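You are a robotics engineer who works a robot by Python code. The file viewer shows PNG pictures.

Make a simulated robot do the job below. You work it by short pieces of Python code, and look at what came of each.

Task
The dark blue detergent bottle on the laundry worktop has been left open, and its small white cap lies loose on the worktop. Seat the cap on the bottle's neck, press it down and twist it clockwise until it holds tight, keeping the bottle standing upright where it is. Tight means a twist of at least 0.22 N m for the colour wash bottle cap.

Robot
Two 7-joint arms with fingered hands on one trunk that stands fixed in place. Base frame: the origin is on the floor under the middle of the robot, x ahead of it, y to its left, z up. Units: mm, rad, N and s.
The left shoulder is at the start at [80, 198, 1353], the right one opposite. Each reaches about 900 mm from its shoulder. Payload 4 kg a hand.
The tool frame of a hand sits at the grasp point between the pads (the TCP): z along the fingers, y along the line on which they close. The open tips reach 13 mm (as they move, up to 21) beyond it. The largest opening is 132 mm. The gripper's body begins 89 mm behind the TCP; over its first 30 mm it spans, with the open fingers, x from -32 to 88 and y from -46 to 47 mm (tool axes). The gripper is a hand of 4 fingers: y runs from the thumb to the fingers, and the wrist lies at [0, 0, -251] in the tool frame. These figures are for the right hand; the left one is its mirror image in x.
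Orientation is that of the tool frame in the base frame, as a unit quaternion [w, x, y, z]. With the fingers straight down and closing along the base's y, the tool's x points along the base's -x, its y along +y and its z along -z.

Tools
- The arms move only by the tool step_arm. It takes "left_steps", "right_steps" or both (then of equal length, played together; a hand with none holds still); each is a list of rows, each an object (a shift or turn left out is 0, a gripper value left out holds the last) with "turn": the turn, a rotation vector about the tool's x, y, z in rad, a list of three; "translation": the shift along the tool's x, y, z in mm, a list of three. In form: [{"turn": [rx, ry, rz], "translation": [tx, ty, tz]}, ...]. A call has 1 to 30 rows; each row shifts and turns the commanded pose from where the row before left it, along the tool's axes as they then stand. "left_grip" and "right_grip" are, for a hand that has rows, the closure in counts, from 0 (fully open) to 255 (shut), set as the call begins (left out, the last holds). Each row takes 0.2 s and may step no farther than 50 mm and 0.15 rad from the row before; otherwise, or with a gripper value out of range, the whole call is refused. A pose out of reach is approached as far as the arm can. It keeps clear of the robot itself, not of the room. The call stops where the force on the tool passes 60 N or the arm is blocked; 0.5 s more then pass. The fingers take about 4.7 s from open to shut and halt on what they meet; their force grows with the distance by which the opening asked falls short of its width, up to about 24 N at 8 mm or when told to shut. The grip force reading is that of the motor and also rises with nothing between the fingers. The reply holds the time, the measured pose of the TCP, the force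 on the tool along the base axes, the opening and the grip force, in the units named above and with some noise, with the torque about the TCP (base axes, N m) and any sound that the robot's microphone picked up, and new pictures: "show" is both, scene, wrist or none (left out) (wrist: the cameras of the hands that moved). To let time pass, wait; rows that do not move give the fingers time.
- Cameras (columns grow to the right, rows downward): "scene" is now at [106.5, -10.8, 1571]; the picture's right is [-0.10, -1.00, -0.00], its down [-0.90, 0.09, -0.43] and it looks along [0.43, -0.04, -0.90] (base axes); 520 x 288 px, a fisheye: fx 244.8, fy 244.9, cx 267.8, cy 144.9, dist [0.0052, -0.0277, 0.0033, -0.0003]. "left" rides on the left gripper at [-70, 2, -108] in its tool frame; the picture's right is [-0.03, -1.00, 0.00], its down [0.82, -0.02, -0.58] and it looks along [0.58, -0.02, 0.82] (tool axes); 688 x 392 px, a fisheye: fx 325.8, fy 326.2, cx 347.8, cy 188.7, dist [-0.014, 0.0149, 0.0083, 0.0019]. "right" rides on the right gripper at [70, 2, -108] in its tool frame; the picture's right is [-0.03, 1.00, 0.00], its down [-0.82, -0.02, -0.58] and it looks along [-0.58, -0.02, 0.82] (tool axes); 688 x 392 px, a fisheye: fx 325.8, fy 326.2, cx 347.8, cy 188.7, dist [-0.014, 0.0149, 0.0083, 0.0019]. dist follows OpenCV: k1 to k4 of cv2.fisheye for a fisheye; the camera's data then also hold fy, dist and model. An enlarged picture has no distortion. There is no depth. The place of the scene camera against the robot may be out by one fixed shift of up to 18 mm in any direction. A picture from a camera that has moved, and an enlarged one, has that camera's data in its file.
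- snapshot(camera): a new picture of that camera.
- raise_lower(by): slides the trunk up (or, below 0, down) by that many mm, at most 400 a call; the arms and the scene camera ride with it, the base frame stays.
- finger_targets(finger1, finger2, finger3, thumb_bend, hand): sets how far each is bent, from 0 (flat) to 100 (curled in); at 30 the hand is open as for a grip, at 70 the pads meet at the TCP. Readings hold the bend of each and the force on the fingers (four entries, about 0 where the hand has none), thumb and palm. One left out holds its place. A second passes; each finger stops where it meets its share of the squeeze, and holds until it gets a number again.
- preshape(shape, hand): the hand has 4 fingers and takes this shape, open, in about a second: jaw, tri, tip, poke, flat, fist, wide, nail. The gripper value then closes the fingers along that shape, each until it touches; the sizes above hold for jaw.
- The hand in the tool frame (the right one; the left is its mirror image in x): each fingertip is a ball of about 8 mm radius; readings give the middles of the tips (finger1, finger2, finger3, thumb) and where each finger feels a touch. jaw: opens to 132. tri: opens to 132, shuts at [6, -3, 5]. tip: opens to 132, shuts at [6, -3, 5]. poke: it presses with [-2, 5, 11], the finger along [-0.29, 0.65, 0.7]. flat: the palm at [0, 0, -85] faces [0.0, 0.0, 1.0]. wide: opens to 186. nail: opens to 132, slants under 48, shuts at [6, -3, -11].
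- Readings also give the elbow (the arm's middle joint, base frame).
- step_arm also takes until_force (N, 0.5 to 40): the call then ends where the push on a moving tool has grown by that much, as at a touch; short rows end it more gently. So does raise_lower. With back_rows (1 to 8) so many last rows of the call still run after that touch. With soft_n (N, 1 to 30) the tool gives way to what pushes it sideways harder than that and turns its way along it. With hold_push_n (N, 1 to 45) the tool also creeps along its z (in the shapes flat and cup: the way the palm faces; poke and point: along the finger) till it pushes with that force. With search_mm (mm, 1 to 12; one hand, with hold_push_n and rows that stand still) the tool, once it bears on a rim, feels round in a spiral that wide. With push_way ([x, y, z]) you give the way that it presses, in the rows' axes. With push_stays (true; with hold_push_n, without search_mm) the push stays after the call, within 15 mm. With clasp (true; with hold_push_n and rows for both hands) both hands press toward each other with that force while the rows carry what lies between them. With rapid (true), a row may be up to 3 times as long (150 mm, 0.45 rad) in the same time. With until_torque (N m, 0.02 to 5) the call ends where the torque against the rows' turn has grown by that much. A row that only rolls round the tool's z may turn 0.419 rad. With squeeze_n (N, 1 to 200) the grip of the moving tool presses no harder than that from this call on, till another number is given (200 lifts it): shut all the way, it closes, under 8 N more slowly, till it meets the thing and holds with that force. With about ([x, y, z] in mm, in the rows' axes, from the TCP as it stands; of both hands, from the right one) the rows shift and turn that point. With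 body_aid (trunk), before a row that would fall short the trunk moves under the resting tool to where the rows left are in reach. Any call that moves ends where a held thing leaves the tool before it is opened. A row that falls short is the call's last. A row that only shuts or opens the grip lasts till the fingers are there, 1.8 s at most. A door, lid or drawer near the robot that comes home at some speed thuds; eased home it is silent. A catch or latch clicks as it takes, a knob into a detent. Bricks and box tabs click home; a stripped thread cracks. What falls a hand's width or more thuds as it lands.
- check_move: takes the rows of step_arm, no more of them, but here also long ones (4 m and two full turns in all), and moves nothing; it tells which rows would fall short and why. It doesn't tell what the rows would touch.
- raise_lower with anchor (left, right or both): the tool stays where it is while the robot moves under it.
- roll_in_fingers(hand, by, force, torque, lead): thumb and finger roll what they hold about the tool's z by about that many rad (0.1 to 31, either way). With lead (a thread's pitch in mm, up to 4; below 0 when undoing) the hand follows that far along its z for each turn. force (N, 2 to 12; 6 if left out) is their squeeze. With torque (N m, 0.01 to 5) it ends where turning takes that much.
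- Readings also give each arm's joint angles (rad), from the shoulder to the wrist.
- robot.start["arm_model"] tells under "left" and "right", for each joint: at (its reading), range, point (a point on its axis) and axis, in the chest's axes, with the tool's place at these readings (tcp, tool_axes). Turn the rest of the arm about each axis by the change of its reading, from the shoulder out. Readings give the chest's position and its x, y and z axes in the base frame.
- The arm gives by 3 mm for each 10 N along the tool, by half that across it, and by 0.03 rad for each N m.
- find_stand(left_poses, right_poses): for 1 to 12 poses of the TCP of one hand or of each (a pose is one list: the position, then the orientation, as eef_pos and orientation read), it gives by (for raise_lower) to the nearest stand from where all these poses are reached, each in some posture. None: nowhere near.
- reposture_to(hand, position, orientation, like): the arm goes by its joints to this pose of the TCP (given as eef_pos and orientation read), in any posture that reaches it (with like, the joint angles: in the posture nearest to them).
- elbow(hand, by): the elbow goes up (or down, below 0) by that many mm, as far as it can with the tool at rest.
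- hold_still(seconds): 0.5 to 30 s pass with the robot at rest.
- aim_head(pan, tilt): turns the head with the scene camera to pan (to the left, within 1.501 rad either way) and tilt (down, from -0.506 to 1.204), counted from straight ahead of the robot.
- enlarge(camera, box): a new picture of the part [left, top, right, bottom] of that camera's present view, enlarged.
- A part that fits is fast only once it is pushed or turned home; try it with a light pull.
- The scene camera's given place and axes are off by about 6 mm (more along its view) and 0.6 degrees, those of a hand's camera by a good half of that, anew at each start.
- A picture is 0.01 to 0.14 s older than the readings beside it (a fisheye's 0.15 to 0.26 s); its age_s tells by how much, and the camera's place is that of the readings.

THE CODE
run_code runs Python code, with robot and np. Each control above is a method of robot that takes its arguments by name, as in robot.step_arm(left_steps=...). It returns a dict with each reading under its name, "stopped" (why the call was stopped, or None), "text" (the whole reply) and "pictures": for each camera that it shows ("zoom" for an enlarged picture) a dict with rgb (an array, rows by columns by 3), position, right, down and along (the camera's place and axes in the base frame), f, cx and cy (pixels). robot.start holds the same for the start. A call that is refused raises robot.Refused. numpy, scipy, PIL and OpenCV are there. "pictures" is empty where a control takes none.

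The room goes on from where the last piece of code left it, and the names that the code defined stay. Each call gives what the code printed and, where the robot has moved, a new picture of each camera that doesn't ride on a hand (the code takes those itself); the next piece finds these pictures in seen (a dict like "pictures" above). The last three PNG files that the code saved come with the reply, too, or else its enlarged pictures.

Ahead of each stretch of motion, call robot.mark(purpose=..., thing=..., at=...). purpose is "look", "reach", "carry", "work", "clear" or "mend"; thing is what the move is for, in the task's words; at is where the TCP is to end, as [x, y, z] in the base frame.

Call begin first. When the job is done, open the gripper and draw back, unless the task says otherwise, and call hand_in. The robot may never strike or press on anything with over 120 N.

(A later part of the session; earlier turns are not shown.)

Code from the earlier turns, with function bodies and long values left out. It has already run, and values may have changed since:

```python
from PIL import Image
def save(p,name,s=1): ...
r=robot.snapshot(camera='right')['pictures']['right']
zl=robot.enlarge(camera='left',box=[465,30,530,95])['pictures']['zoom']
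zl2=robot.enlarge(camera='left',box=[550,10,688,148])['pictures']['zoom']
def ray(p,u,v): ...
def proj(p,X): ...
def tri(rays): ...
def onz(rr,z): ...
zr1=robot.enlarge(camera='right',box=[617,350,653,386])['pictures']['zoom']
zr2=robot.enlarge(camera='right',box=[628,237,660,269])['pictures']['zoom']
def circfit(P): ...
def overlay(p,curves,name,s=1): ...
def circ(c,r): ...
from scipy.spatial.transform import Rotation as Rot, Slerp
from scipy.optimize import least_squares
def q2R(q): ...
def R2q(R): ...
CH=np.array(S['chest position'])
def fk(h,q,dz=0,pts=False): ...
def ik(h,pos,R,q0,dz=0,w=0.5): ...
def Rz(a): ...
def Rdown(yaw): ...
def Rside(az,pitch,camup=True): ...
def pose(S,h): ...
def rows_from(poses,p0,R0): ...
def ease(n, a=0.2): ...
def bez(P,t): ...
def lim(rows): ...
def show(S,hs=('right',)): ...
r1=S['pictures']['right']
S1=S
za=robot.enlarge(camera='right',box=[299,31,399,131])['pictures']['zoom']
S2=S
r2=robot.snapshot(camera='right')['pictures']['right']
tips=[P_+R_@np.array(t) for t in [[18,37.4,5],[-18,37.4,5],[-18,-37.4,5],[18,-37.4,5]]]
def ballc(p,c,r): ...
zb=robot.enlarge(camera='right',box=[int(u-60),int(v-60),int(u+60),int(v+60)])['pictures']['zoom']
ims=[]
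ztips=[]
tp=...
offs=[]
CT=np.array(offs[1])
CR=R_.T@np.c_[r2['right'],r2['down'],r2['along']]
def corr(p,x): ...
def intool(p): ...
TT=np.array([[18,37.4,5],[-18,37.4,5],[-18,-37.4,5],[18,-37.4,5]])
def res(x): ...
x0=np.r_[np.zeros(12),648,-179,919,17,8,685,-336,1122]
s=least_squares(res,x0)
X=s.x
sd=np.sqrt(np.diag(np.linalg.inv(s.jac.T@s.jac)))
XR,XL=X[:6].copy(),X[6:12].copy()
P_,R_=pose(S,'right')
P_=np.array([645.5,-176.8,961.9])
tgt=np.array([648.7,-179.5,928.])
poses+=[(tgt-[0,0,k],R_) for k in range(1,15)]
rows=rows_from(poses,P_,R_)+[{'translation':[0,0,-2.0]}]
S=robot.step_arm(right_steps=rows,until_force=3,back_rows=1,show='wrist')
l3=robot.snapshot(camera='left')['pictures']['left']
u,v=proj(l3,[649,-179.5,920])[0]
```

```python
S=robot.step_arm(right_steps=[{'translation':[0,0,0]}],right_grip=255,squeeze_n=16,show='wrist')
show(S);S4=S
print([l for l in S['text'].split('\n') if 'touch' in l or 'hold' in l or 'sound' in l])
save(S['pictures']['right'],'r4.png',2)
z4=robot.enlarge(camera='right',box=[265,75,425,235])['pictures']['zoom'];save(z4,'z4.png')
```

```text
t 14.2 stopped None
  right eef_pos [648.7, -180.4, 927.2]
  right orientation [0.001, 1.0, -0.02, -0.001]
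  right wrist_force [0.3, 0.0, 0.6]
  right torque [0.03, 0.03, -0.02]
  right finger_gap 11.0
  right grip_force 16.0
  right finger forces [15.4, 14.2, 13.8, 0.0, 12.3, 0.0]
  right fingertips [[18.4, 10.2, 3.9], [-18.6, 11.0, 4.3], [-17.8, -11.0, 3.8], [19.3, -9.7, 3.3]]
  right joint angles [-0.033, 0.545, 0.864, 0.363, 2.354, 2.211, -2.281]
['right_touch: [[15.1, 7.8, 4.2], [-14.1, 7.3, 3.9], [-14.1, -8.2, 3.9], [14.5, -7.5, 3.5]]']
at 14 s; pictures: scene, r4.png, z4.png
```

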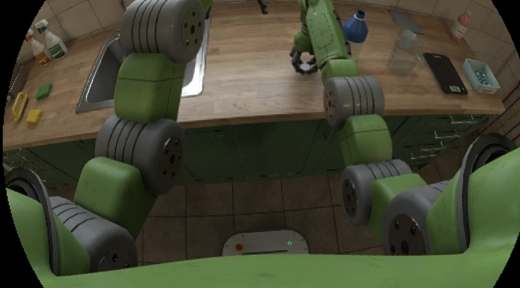

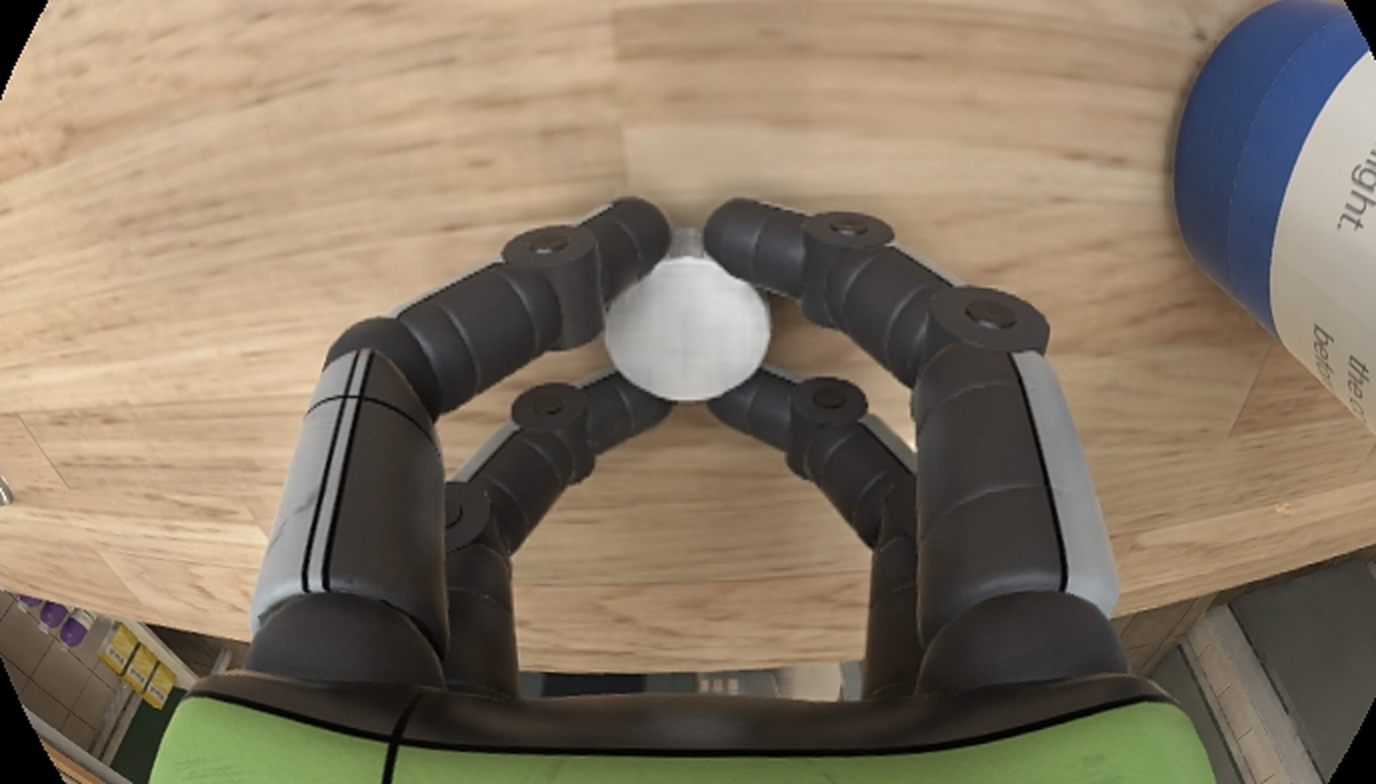

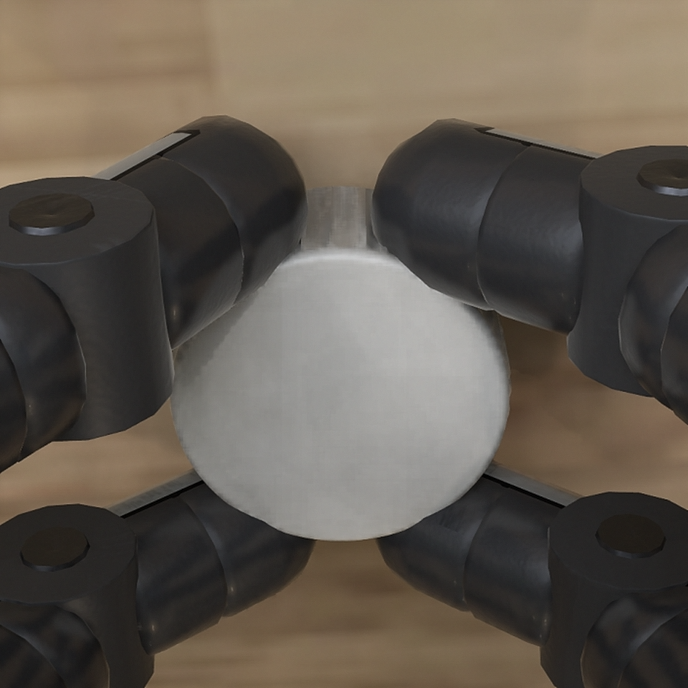

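```python
P_,R_=pose(S,'right')
N=np.array([688,-333,1129.])
path=[(bez([P_,[652,-182,1120],[662,-195,1180],[688,-333,1168]],t),Rdown(3.1-0.25*t*t)) for t in ease(18,0.3)]
rows=rows_from(path,P_,R_);print(lim(rows))
for a,b in path[::2]: print(a,np.linalg.norm(a[:2]-N[:2]))
c=robot.check_move(right_steps=rows)['text'];print(c)
if c.startswith('every'):
    robot.mark(purpose='carry',thing='small white cap',at=[688,-333,1140])
    S=robot.step_arm(right_steps=rows,show='both');show(S);S5=S
    r5=S['pictures']['right'];save(r5,'r5.png',2)
    s5=S['pictures']['scene'];l5=robot.snapshot(camera='left')['pictures']['left']
    save(l5,'l5.png',2);save(s5,'s5.png',3)
    print(proj(s5,N),proj(l5,N))
```

```text
(np.float64(28.199342764898063), np.float64(0.026856752131347406), 18)
[ 648.937 -180.529  940.216] 157.3954712139532
[ 649.878 -181.312  980.32 ] 156.40524994770007
[ 651.825 -184.097 1033.211] 153.23446426862506
[ 655.215 -191.631 1085.635] 145.12093007767726
[ 659.837 -205.55  1124.4  ] 130.52443796565453
[ 665.855 -227.853 1150.577] 107.45323386694727
[ 673.432 -260.54  1165.234] 73.90983017097015
[ 680.78  -295.782 1169.393] 37.91198456343477
[ 686.242 -323.729 1168.709] 9.435825451233606
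every row is in reach
right fingertips at the last pose, as now bent (base frame): [[701.0, -348.0, 1164.0], [666.0, -338.0, 1164.0], [673.0, -317.0, 1164.0], [708.0, -327.0, 1164.0]]
t 19.0 stopped None
  right eef_pos [687.4, -332.1, 1168.1]
  right orientation [-0.001, 0.989, -0.148, 0.0]
  right wrist_force [-0.6, 0.5, 0.0]
  right torque [0.01, 0.03, -0.03]
  right finger_gap 11.1
  right grip_force 16.2
  right finger forces [16.0, 15.8, 15.2, 0.0, 15.5, 0.1]
  right fingertips [[18.4, 10.2, 3.9], [-18.6, 11.0, 4.3], [-17.8, -11.0, 3.8], [19.3, -9.7, 3.3]]
  right joint angles [0.22, 1.396, 0.379, 0.211, 2.065, 2.618, -2.573]
[[359.686  13.436]] [[753.473 141.23 ]]
at 19 s; pictures: scene, r5.png, l5.png, s5.png
```

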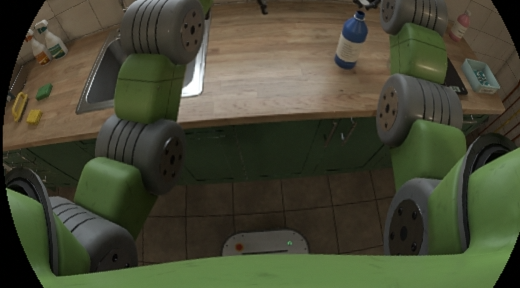

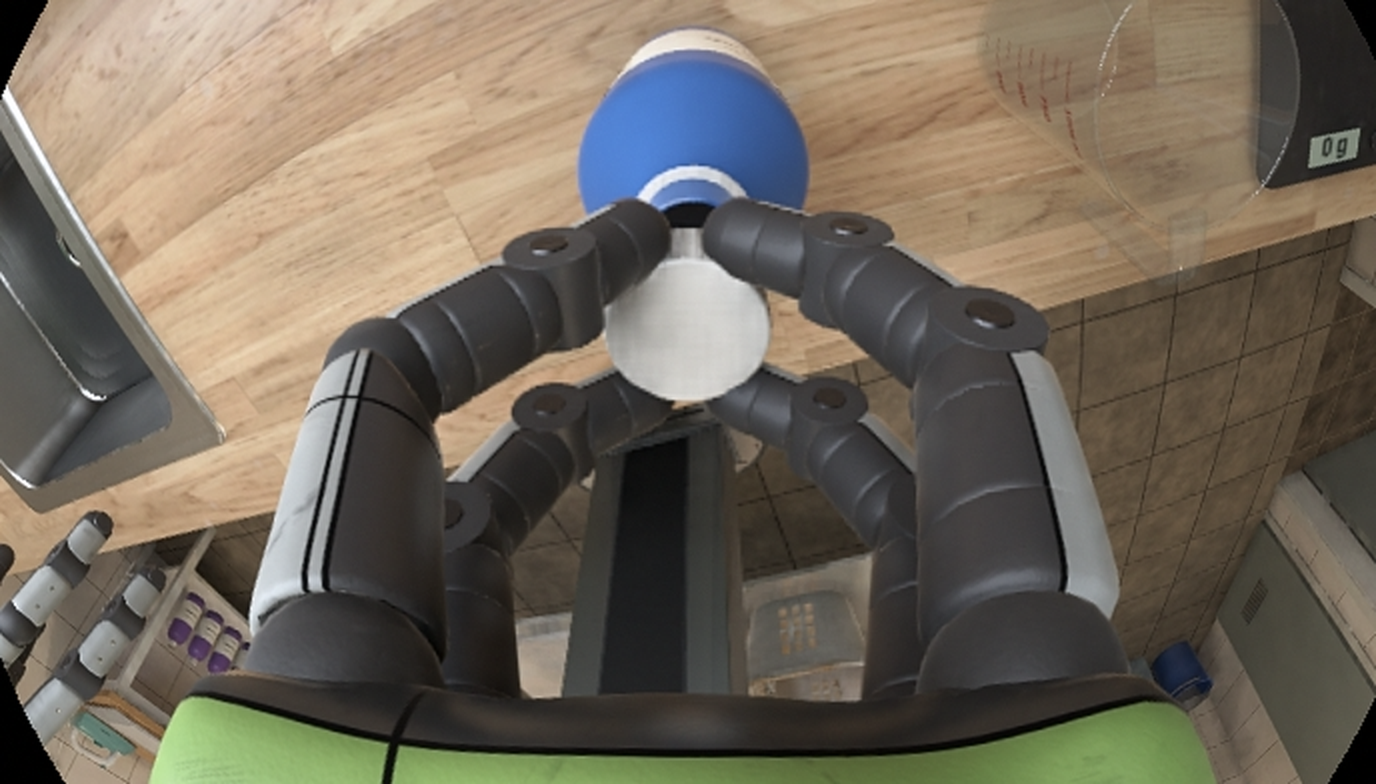

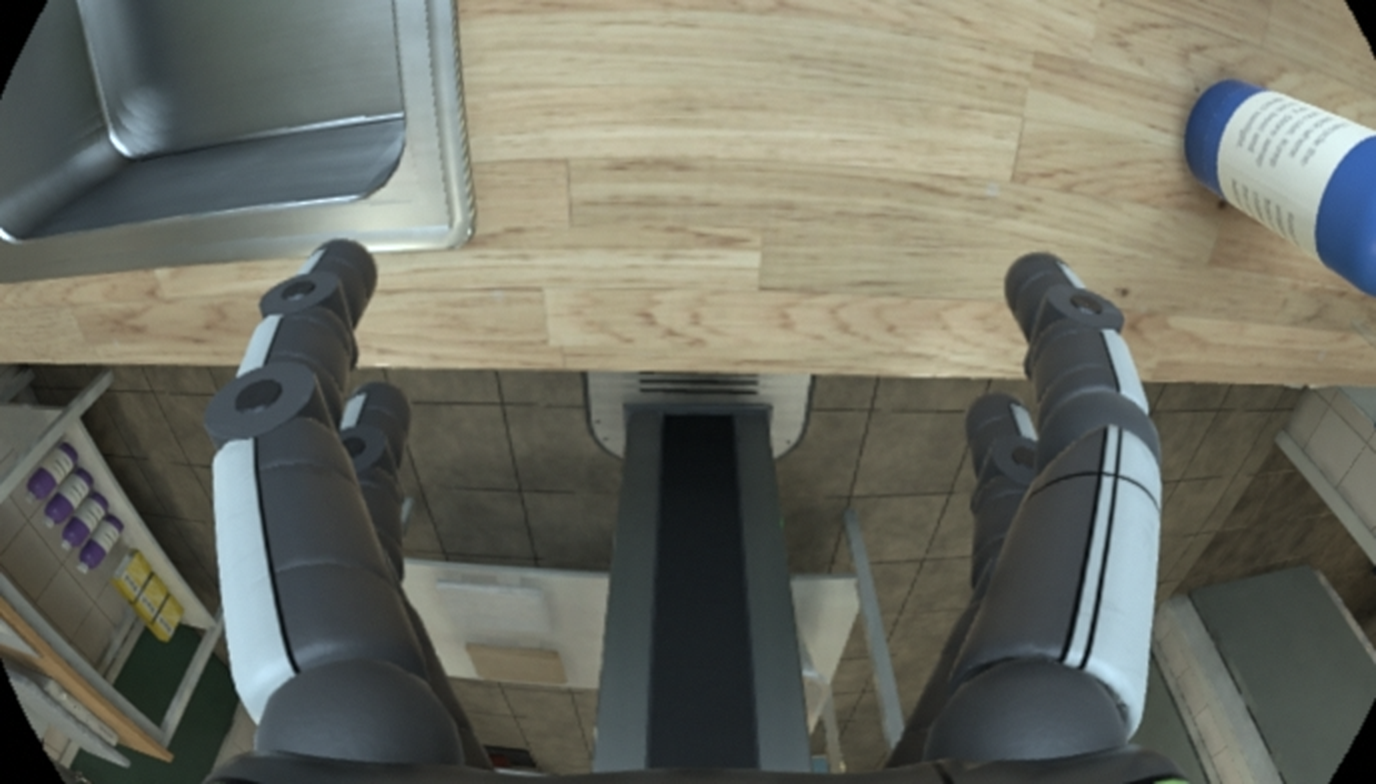

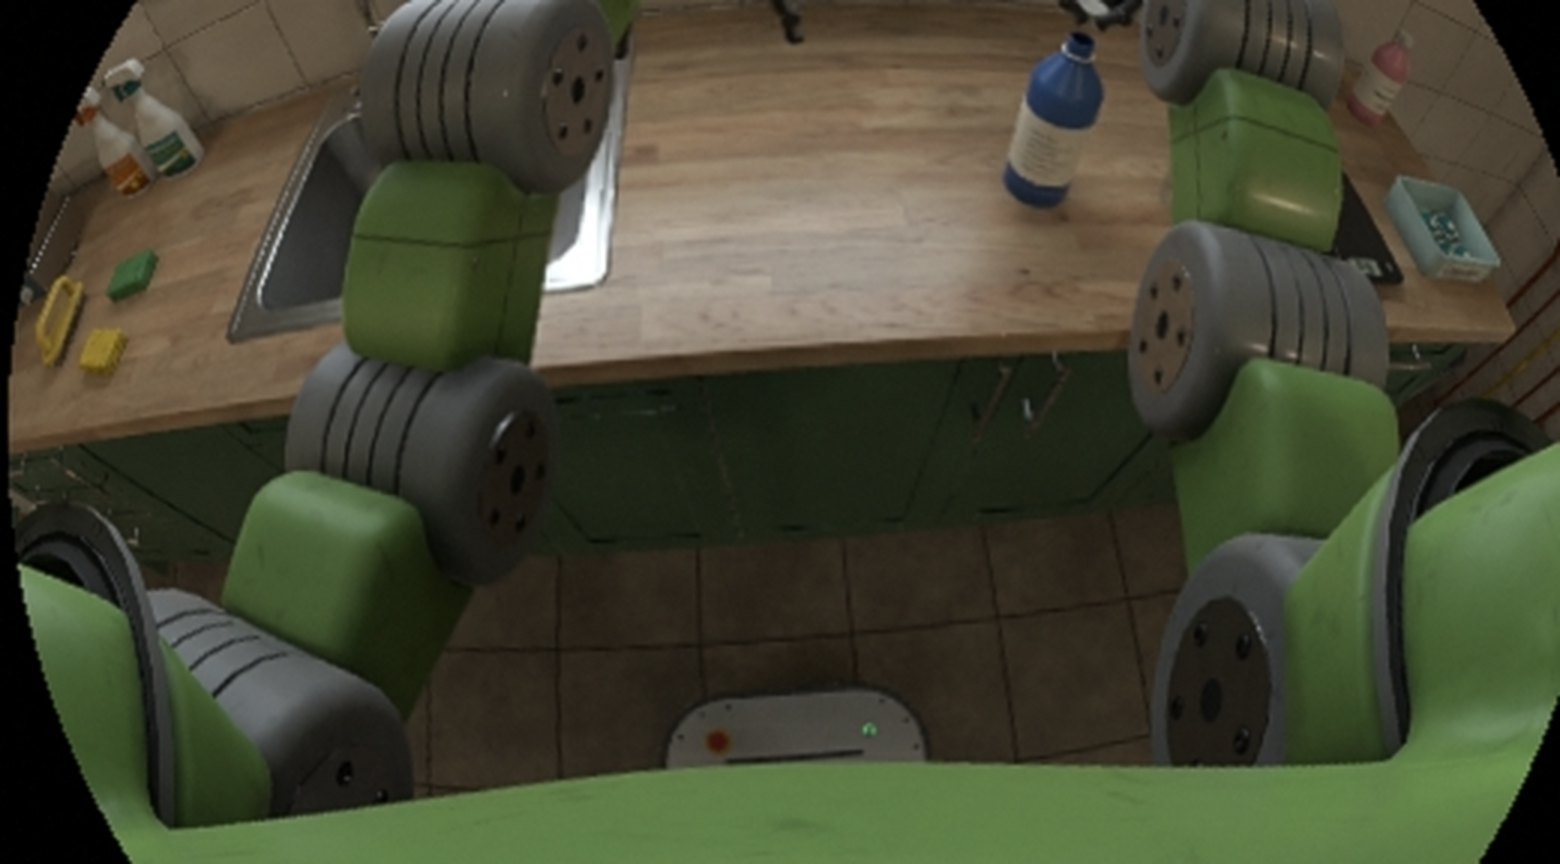

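```python
z5=robot.enlarge(camera='right',box=[280,10,412,142])['pictures']['zoom'];save(z5,'z5.png',2)
zs5=robot.enlarge(camera='scene',box=[345,0,380,26])['pictures']['zoom'];save(zs5,'zs5.png',2)
dz=S['chest position'][2]-CH[2];print(dz)
ql=np.array(S['left_joint angles']);pl,Rl=pose(S,'left')
Rg=Rside(-0.5,0.25);G=np.array([688,-333,995.]);PRE=G-65*Rg[:,2]
qg,e,a=ik('left',G,Rg,np.array([-0.7,0.9,0.1,0.7,2.2,0.7,-1]),dz,w=0.2);print(qg,e,a)
qp,e,a=ik('left',PRE,Rg,qg,dz,w=0.2);print(qp,e,a,PRE)
PR=fk('right',S['right_joint angles'],dz,True);print(PR)
print(fk('left',qg,dz,True))
for t in np.linspace(0,1,9):
    a,b=fk('left',ql+(qp-ql)*t,dz);print(round(t,2),a,b[:,2])
sl=Slerp([0,1],Rot.from_matrix([Rl,Rg]))
path=[(bez([pl,[640,-70,1080],PRE-60*Rg[:,2],PRE],t),sl(t).as_matrix()) for t in ease(16,0.25)]
rows=rows_from(path,pl,Rl);print(lim(rows))
print(robot.check_move(left_steps=rows_from(path+[(G,Rg)],pl,Rl))['text'])
q=ql
for a,b in path:
    q,e,an=ik('left',a,b,q,dz,w=0.3);print(a,q,round(e+200*an,1))
```

```text
-60.5
[-0.812  0.785  0.036  0.774  2.186  0.478 -0.822] 8.593445473999472e-05 9.258448408236702e-07
[-0.85   0.45   0.239  1.125  2.335  0.7   -1.124] 0.00022787954838016387 1.4948374180398909e-06 [ 632.73  -302.806 1011.081]
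[[  80.593 -195.952 1392.495]
 [  80.638 -195.974 1292.394]
 [ 241.951 -232.091 1263.236]
 [ 395.319 -266.416 1332.6  ]
 [ 496.69  -289.004 1338.969]
 [ 681.954 -330.504 1422.675]
 [ 682.335 -330.391 1352.674]
 [ 683.243 -330.223 1171.272]]
[[  80.59   199.05  1392.483]
 [  80.624  199.088 1292.482]
 [ 162.315  112.931 1173.676]
 [ 263.727    5.894 1085.629]
 [ 331.537  -65.581 1052.   ]
 [ 474.224 -216.168 1057.093]
 [ 533.78  -248.664 1039.852]
 [ 688.    -333.     995.   ]]
0.0 [ 652.127   28.966 1164.035] [ 0.001  0.002 -1.   ]
0.12 [ 678.433   14.075 1123.18 ] [ 0.131  0.11  -0.985]
0.25 [ 703.758  -10.96  1088.461] [ 0.287  0.17  -0.943]
0.38 [ 724.072  -46.471 1060.114] [ 0.454  0.174 -0.874]
0.5 [ 735.339  -91.395 1038.217] [ 0.612  0.122 -0.782]
0.62 [ 733.967 -143.346 1022.686] [ 0.743  0.019 -0.669]
0.75 [ 717.221 -198.821 1013.282] [ 0.833 -0.122 -0.539]
0.88 [ 683.539 -253.529 1009.6  ] [ 0.871 -0.29  -0.397]
1.0 [ 632.731 -302.806 1011.081] [ 0.85  -0.465 -0.247]
(np.float64(35.1710813579166), np.float64(0.1077859794855039), 16)
every row is in reach
left fingertips at the last pose, as now bent (base frame): [[731.0, -271.0, 1012.0], [723.0, -267.0, 977.0], [652.0, -396.0, 977.0], [660.0, -401.0, 1012.0]]
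[ 653.999   18.161 1155.185] [-0.307  1.139  0.724  0.162  2.037  2.644 -2.377] 0.0
[ 651.673    5.222 1145.501] [-0.33   1.016  0.81   0.245  2.05   2.624 -2.357] 0.0
[ 648.015  -13.693 1132.851] [-0.365  0.875  0.877  0.375  2.075  2.582 -2.315] 0.0
[ 642.787  -39.437 1117.66 ] [-0.414  0.733  0.906  0.543  2.121  2.503 -2.241] 0.0
[ 636.566  -69.646 1101.906] [-0.474  0.613  0.898  0.713  2.181  2.385 -2.14 ] 0.0
[ 630.276 -100.988 1087.242] [-0.538  0.521  0.866  0.854  2.241  2.243 -2.029] 0.0
[ 624.33  -132.684 1073.698] [-0.602  0.451  0.821  0.964  2.295  2.083 -1.916] 0.0
[ 619.146 -163.951 1061.307] [-0.665  0.4    0.769  1.044  2.338  1.913 -1.805] 0.0
[ 615.139 -194.009 1050.102] [-0.723  0.366  0.711  1.097  2.371  1.734 -1.698] 0.0
[ 612.725 -222.077 1040.113] [-0.773  0.347  0.649  1.126  2.392  1.55  -1.595] 0.0
[ 612.321 -247.373 1031.373] [-0.814  0.342  0.584  1.134  2.402  1.362 -1.493] 0.0
[ 614.341 -269.116 1023.914] [-0.842  0.348  0.517  1.126  2.4    1.172 -1.392] 0.0
[ 618.615 -285.099 1018.288] [-0.856  0.363  0.453  1.108  2.388  0.997 -1.297] 0.0
[ 623.868 -294.859 1014.608] [-0.858  0.381  0.4    1.087  2.368  0.858 -1.217] 0.0
[ 628.91  -300.229 1012.341] [-0.855  0.398  0.359  1.069  2.346  0.753 -1.151] 0.0
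[ 632.73  -302.806 1011.081] [-0.85   0.411  0.331  1.057  2.326  0.686 -1.105] 0.0
at 19 s; pictures: scene, z5.png, zs5.png
```

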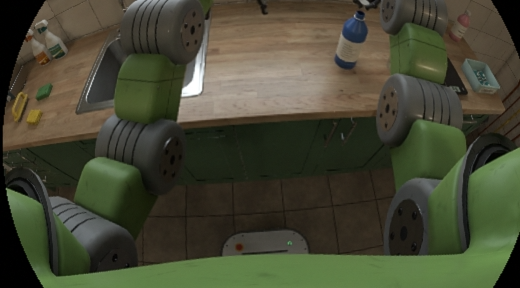

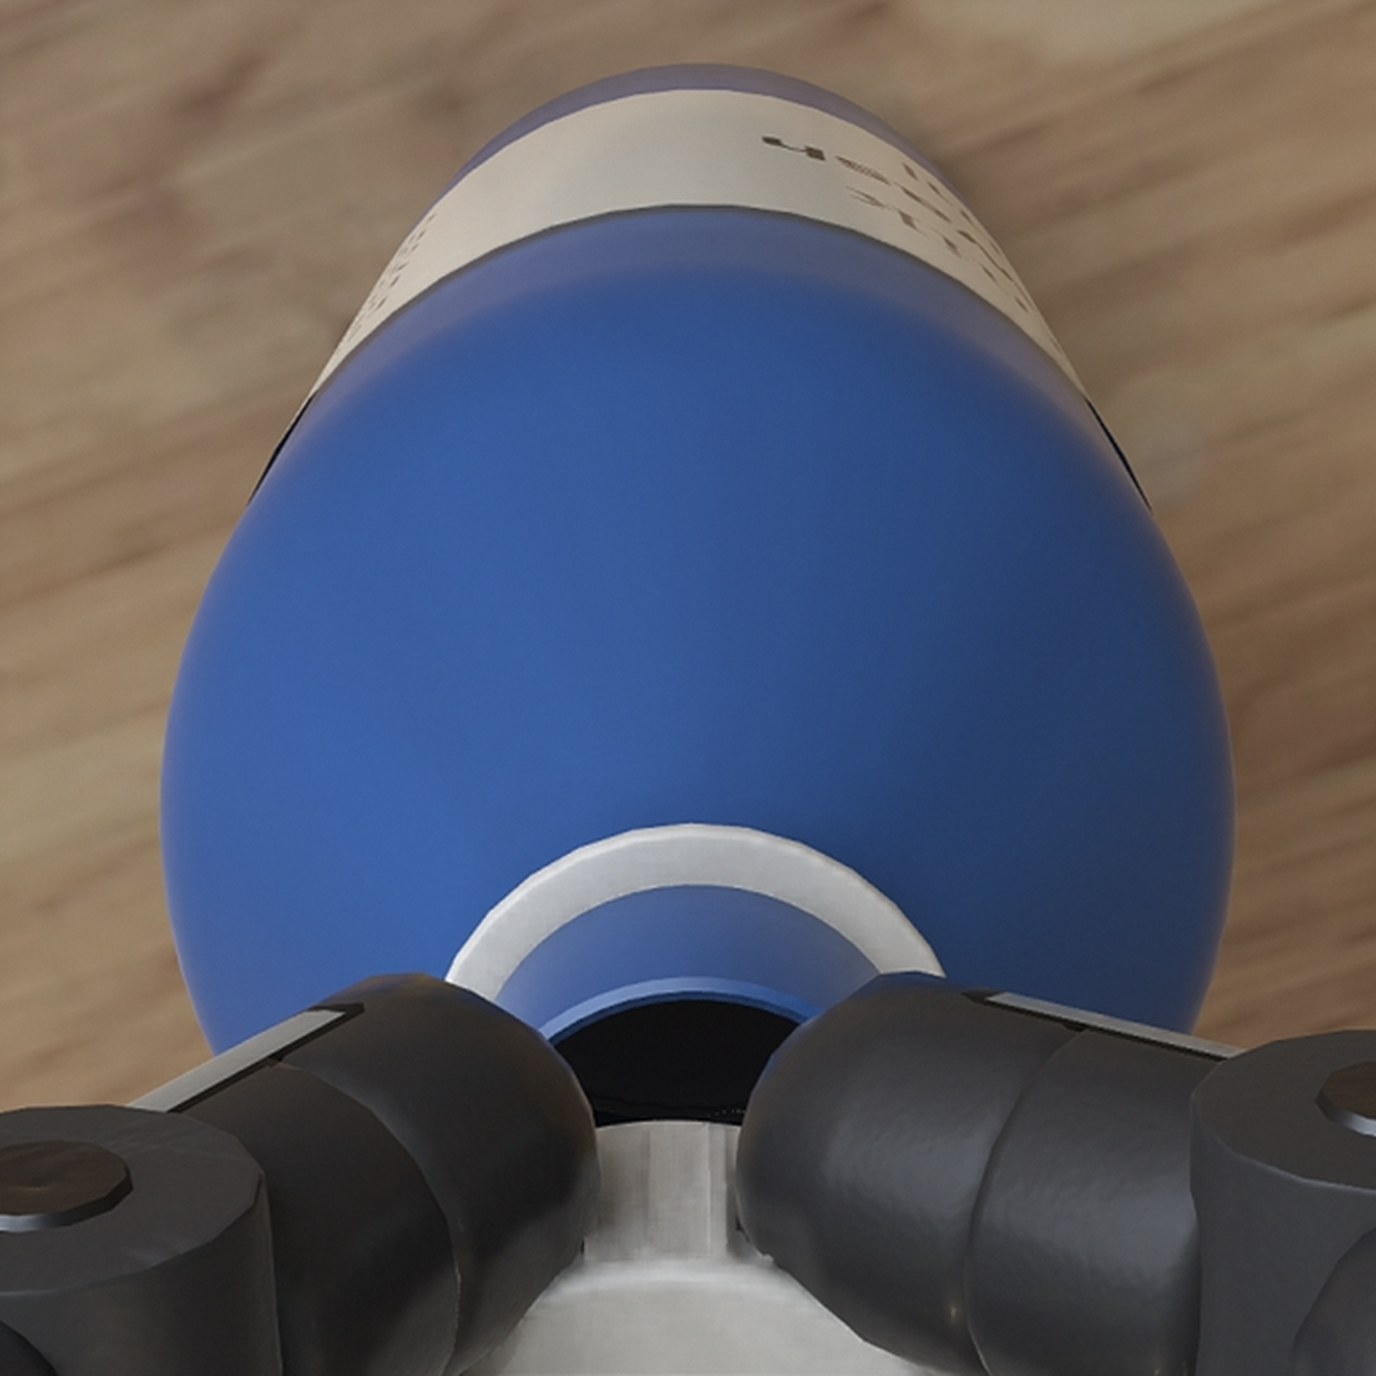

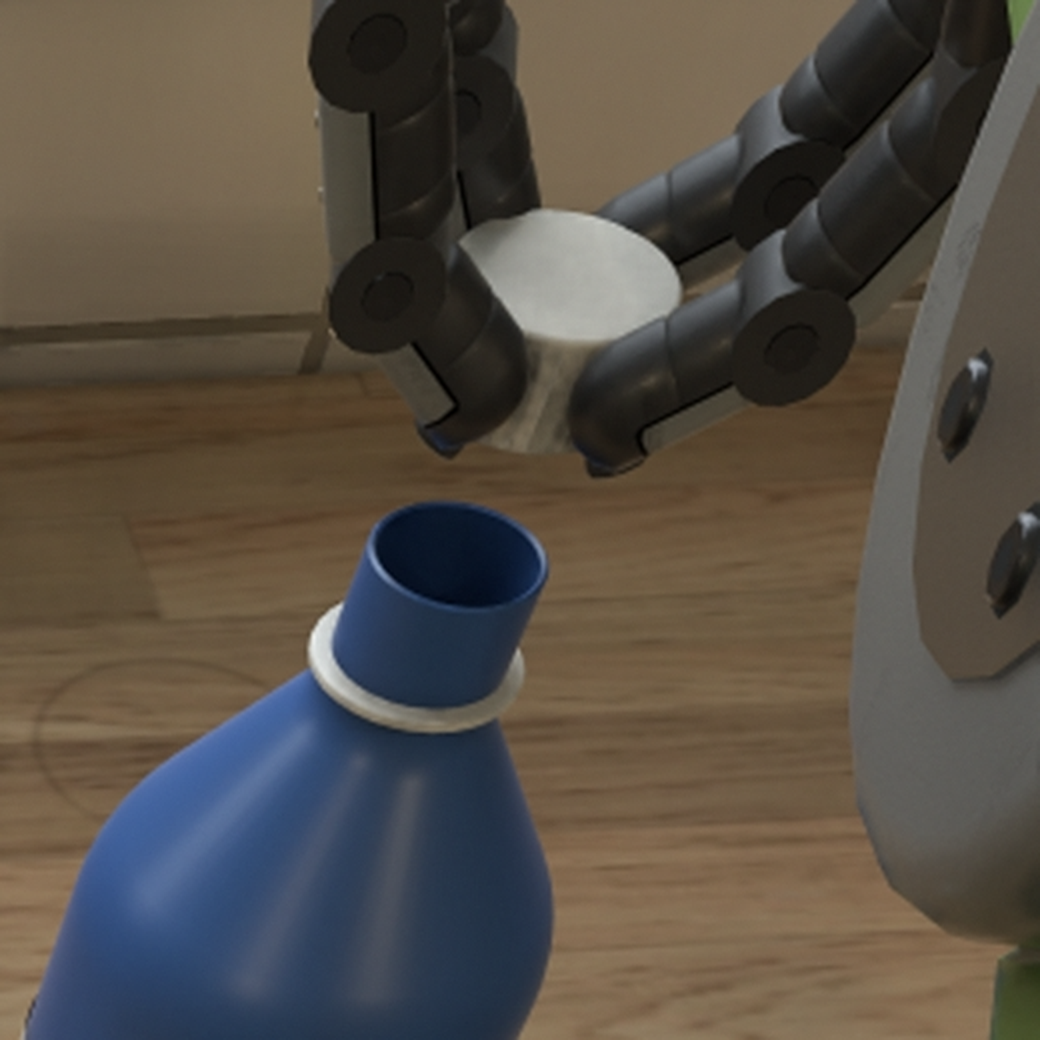

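```python
def h(pts): return [((x+0.5)/2-0.5,(y+0.5)/2-0.5) for x,y in pts]
P_,R_=pose(S,'right')
def athand(p,P_,R_):
    q=corr(intool(p),XR);q=dict(q);q['position']=P_+R_@q['position']
    for k in('right','down','along'): q[k]=R_@q[k]
    return q
capR=[(172,395),(200,470),(270,527),(345,541),(430,523),(490,462),(510,390),(340,249)]
capS=h([(545,209),(600,217),(650,243),(682,290),(640,330),(580,343),(530,336),(490,221),(460,240)])
neckS=h([(366,545),(392,512),(445,501),(500,515),(536,541),(549,570),(525,601),(470,611),(410,594),(378,570)])
neckR=h([(545,1030),(600,995),(690,977),(760,986),(810,1008)])
def fitrel(zr,zs,P_,R_,capS,neckS,neckR,capRpic,capR):
    cr=athand(zr,P_,R_);cc=athand(capRpic,P_,R_)
    def f(x):
        C=x[:3];Nn=x[3:6];rn=x[6];cs=dict(zs);cs['position']=np.array(zs['position'])+x[7:10];rc=x[10]
        e=[(np.linalg.norm(onz(ray(cc,*q),C[2])-C)-rc)/0.2 for q in capR]
        e+=[(np.linalg.norm(onz(ray(cs,*q),C[2])-C)-rc)/0.3 for q in capS]
        e+=[(np.linalg.norm(onz(ray(cs,*q),Nn[2])-Nn)-rn)/0.3 for q in neckS]
        e+=[(np.linalg.norm(onz(ray(cr,*q),Nn[2])-Nn)-rn)/0.2 for q in neckR]
        e+=list(x[7:10]/12)+[(rc-16.6)/0.2]
        return np.array(e)
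    s=least_squares(f,np.r_[P_,N,13.7,0,0,0,16.6]);sd=np.sqrt(np.diag(np.linalg.inv(s.jac.T@s.jac)))
    return s.x,sd,s.cost
x,sd,c=fitrel(z5,zs5,P_,R_,capS,neckS,neckR,z4,capR);print(P_,x,sd,c,'neck-cap',x[3:6]-x[:3],sep='\n')
F5=x
cs=dict(zs5);cs['position']=zs5['position']+x[7:10]
overlay(cs,[circ(x[:3],x[10]),circ(x[:3]-[0,0,15.5],x[10]),circ(x[3:6],x[6]),circ(x[3:6]-[0,0,17],x[6])],'o1.png',2)
overlay(athand(z5,P_,R_),[circ(x[:3],x[10]),circ(x[:3]-[0,0,15.5],x[10]),circ(x[3:6],x[6]),circ(x[3:6]-[0,0,17],x[6]),circ([x[3],x[4],915],39),circ([x[3],x[4],1060],39)],'o2.png',2)
```

```text
[ 687.4 -332.1 1168.1]
[ 687.637 -331.933 1169.519  687.426 -332.665 1128.664   13.702   -2.653
    5.056   -1.042   16.466]
[0.715 0.268 1.18  0.654 0.27  1.56  0.167 6.522 3.569 2.712 0.161]
16.557148431426583
neck-cap
[ -0.211  -0.732 -40.856]
at 19 s; pictures: o1.png, o2.png
```

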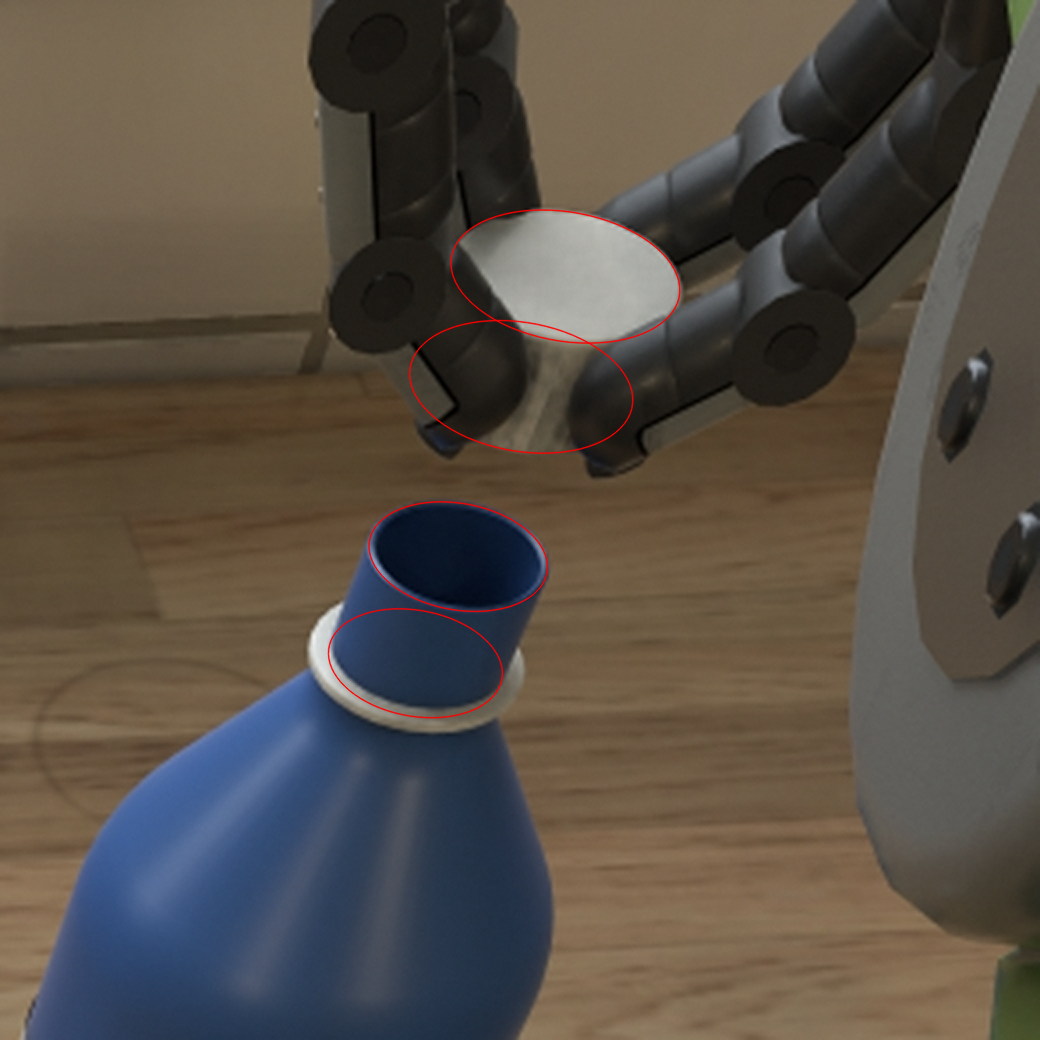

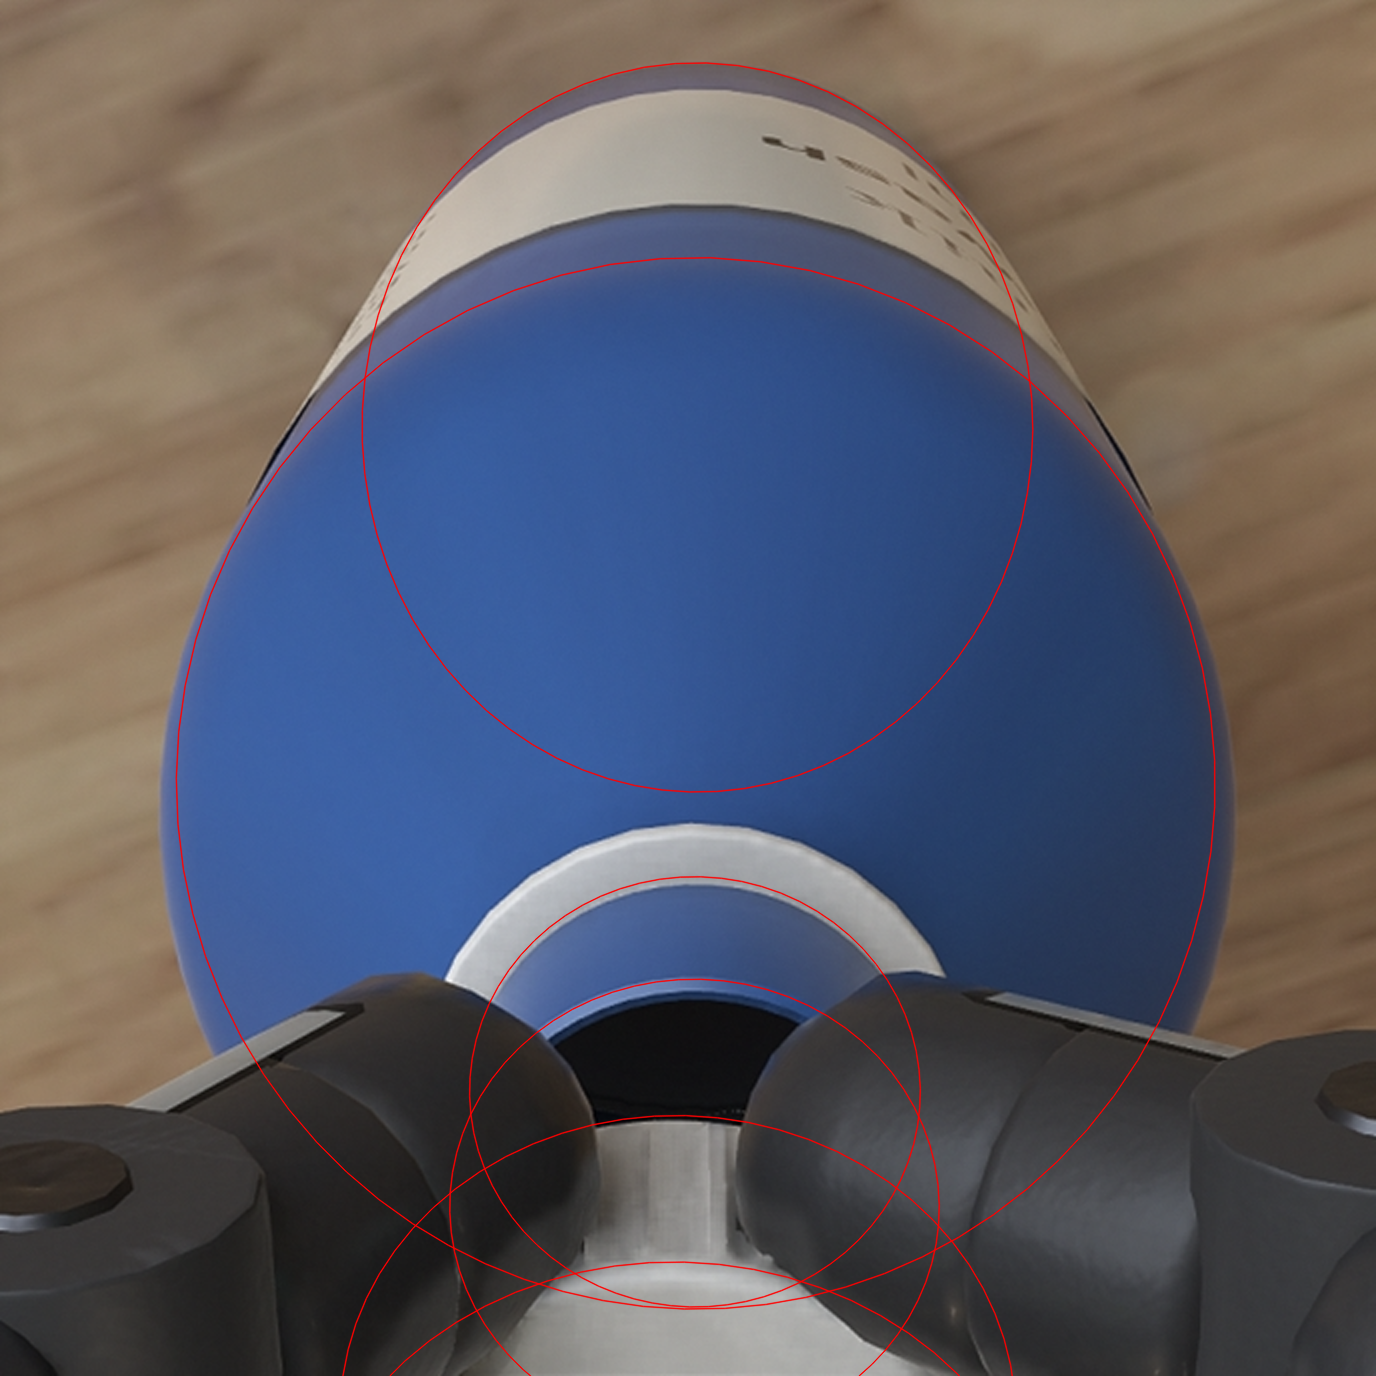

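```python
G=np.array([687.5,-332.8,995.])-3*np.array([np.cos(-0.5),np.sin(-0.5),0])
def sm(t): 
    t=min(1,t); return t*(2-t)*0.5+0.5*t
ts=ease(19,0.3)
path=[(bez([pl,[640,-70,1075],G-170*Rg[:,2],G],t),sl(sm(t/0.85)).as_matrix()) for t in ts]
rows=rows_from(path,pl,Rl);print(lim(rows))
for a,b in path:
    d=[np.linalg.norm((a+b@np.array([sx*18,sy*70,5]))[:2]-[687.5,-332.8])-48 for sx in(1,-1) for sy in (1,-1)]
    print(a,round(min(d)))
c=robot.check_move(left_steps=rows)['text'];print(c)
```

```text
(np.float64(30.4314633175991), np.float64(0.13397394413174712), 19)
[ 654.203   19.711 1156.099] 235
[ 652.29    10.417 1148.53 ] 225
[ 649.268   -2.235 1139.111] 213
[ 644.884  -18.63  1128.103] 197
[ 639.007  -39.133 1115.8  ] 178
[ 631.752  -64.026 1102.507] 156
[ 624.357  -90.585 1089.802] 135
[ 617.63  -117.799 1077.959] 114
[ 612.187 -145.311 1066.881] 96
[ 608.644 -172.766 1056.467] 81
[ 607.618 -199.807 1046.619] 67
[ 609.723 -226.08  1037.238] 56
[ 615.577 -251.228 1028.225] 47
[ 625.466 -274.294 1019.708] 38
[ 637.792 -292.858 1012.477] 31
[ 651.203 -307.356 1006.428] 26
[ 664.33  -318.288 1001.508] 23
[ 675.908 -326.145  997.699] 22
[ 684.867 -331.362  995.   ] 22
every row is in reach
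left fingertips at the last pose, as now bent (base frame): [[728.0, -269.0, 1012.0], [720.0, -265.0, 977.0], [649.0, -395.0, 977.0], [657.0, -399.0, 1012.0]]
at 19 s; pictures: scene
```

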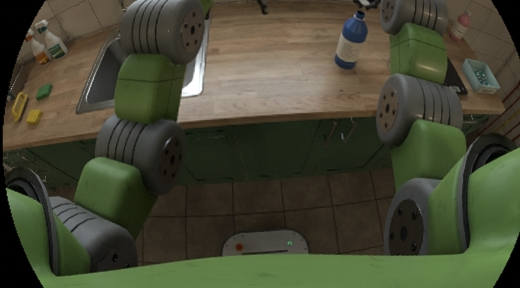

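```python
robot.mark(purpose='reach',thing='dark blue detergent bottle',at=[float(v) for v in G])
S=robot.step_arm(left_steps=rows,left_grip=20,show='both');show(S,('left','right'));S6=S;print(S['chest position'])
l6=S['pictures']['left'];save(l6,'l6.png',2)
r6=robot.snapshot(camera='right')['pictures']['right'];save(r6,'r6.png',2)
save(S['pictures']['scene'],'s6.png',3)
```

```text
t 24.1 stopped None
  left eef_pos [683.8, -328.4, 995.2]
  left orientation [0.595, 0.193, 0.766, -0.151]
  left wrist_force [0.5, -0.4, 0.2]
  left torque [-0.02, -0.01, -0.01]
  left finger_gap 122.0
  left grip_force 0.1
  left finger forces [0.1, 0.0, 0.1, 0.0, 0.1, 0.1]
  left fingertips [[-18.2, 68.9, 4.4], [17.8, 69.0, 5.3], [18.3, -69.1, 5.2], [-17.3, -68.7, 5.8]]
  left joint angles [-0.813, 0.682, 0.168, 0.78, 2.22, 0.508, -0.876]
  right eef_pos [687.0, -332.0, 1168.5]
  right orientation [-0.001, 0.989, -0.148, 0.001]
  right wrist_force [-0.1, 0.4, 0.4]
  right torque [0.0, 0.0, 0.01]
  right finger_gap 11.0
  right grip_force 15.7
  right finger forces [15.3, 16.8, 16.5, 0.0, 18.6, 0.0]
  right fingertips [[18.4, 10.2, 3.9], [-18.6, 11.0, 4.3], [-17.8, -11.0, 3.8], [19.3, -9.7, 3.3]]
  right joint angles [0.218, 1.401, 0.374, 0.213, 2.065, 2.618, -2.571]
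[4.1, -2.5, 1291.1]
at 24 s; pictures: scene, l6.png, r6.png, s6.png
```

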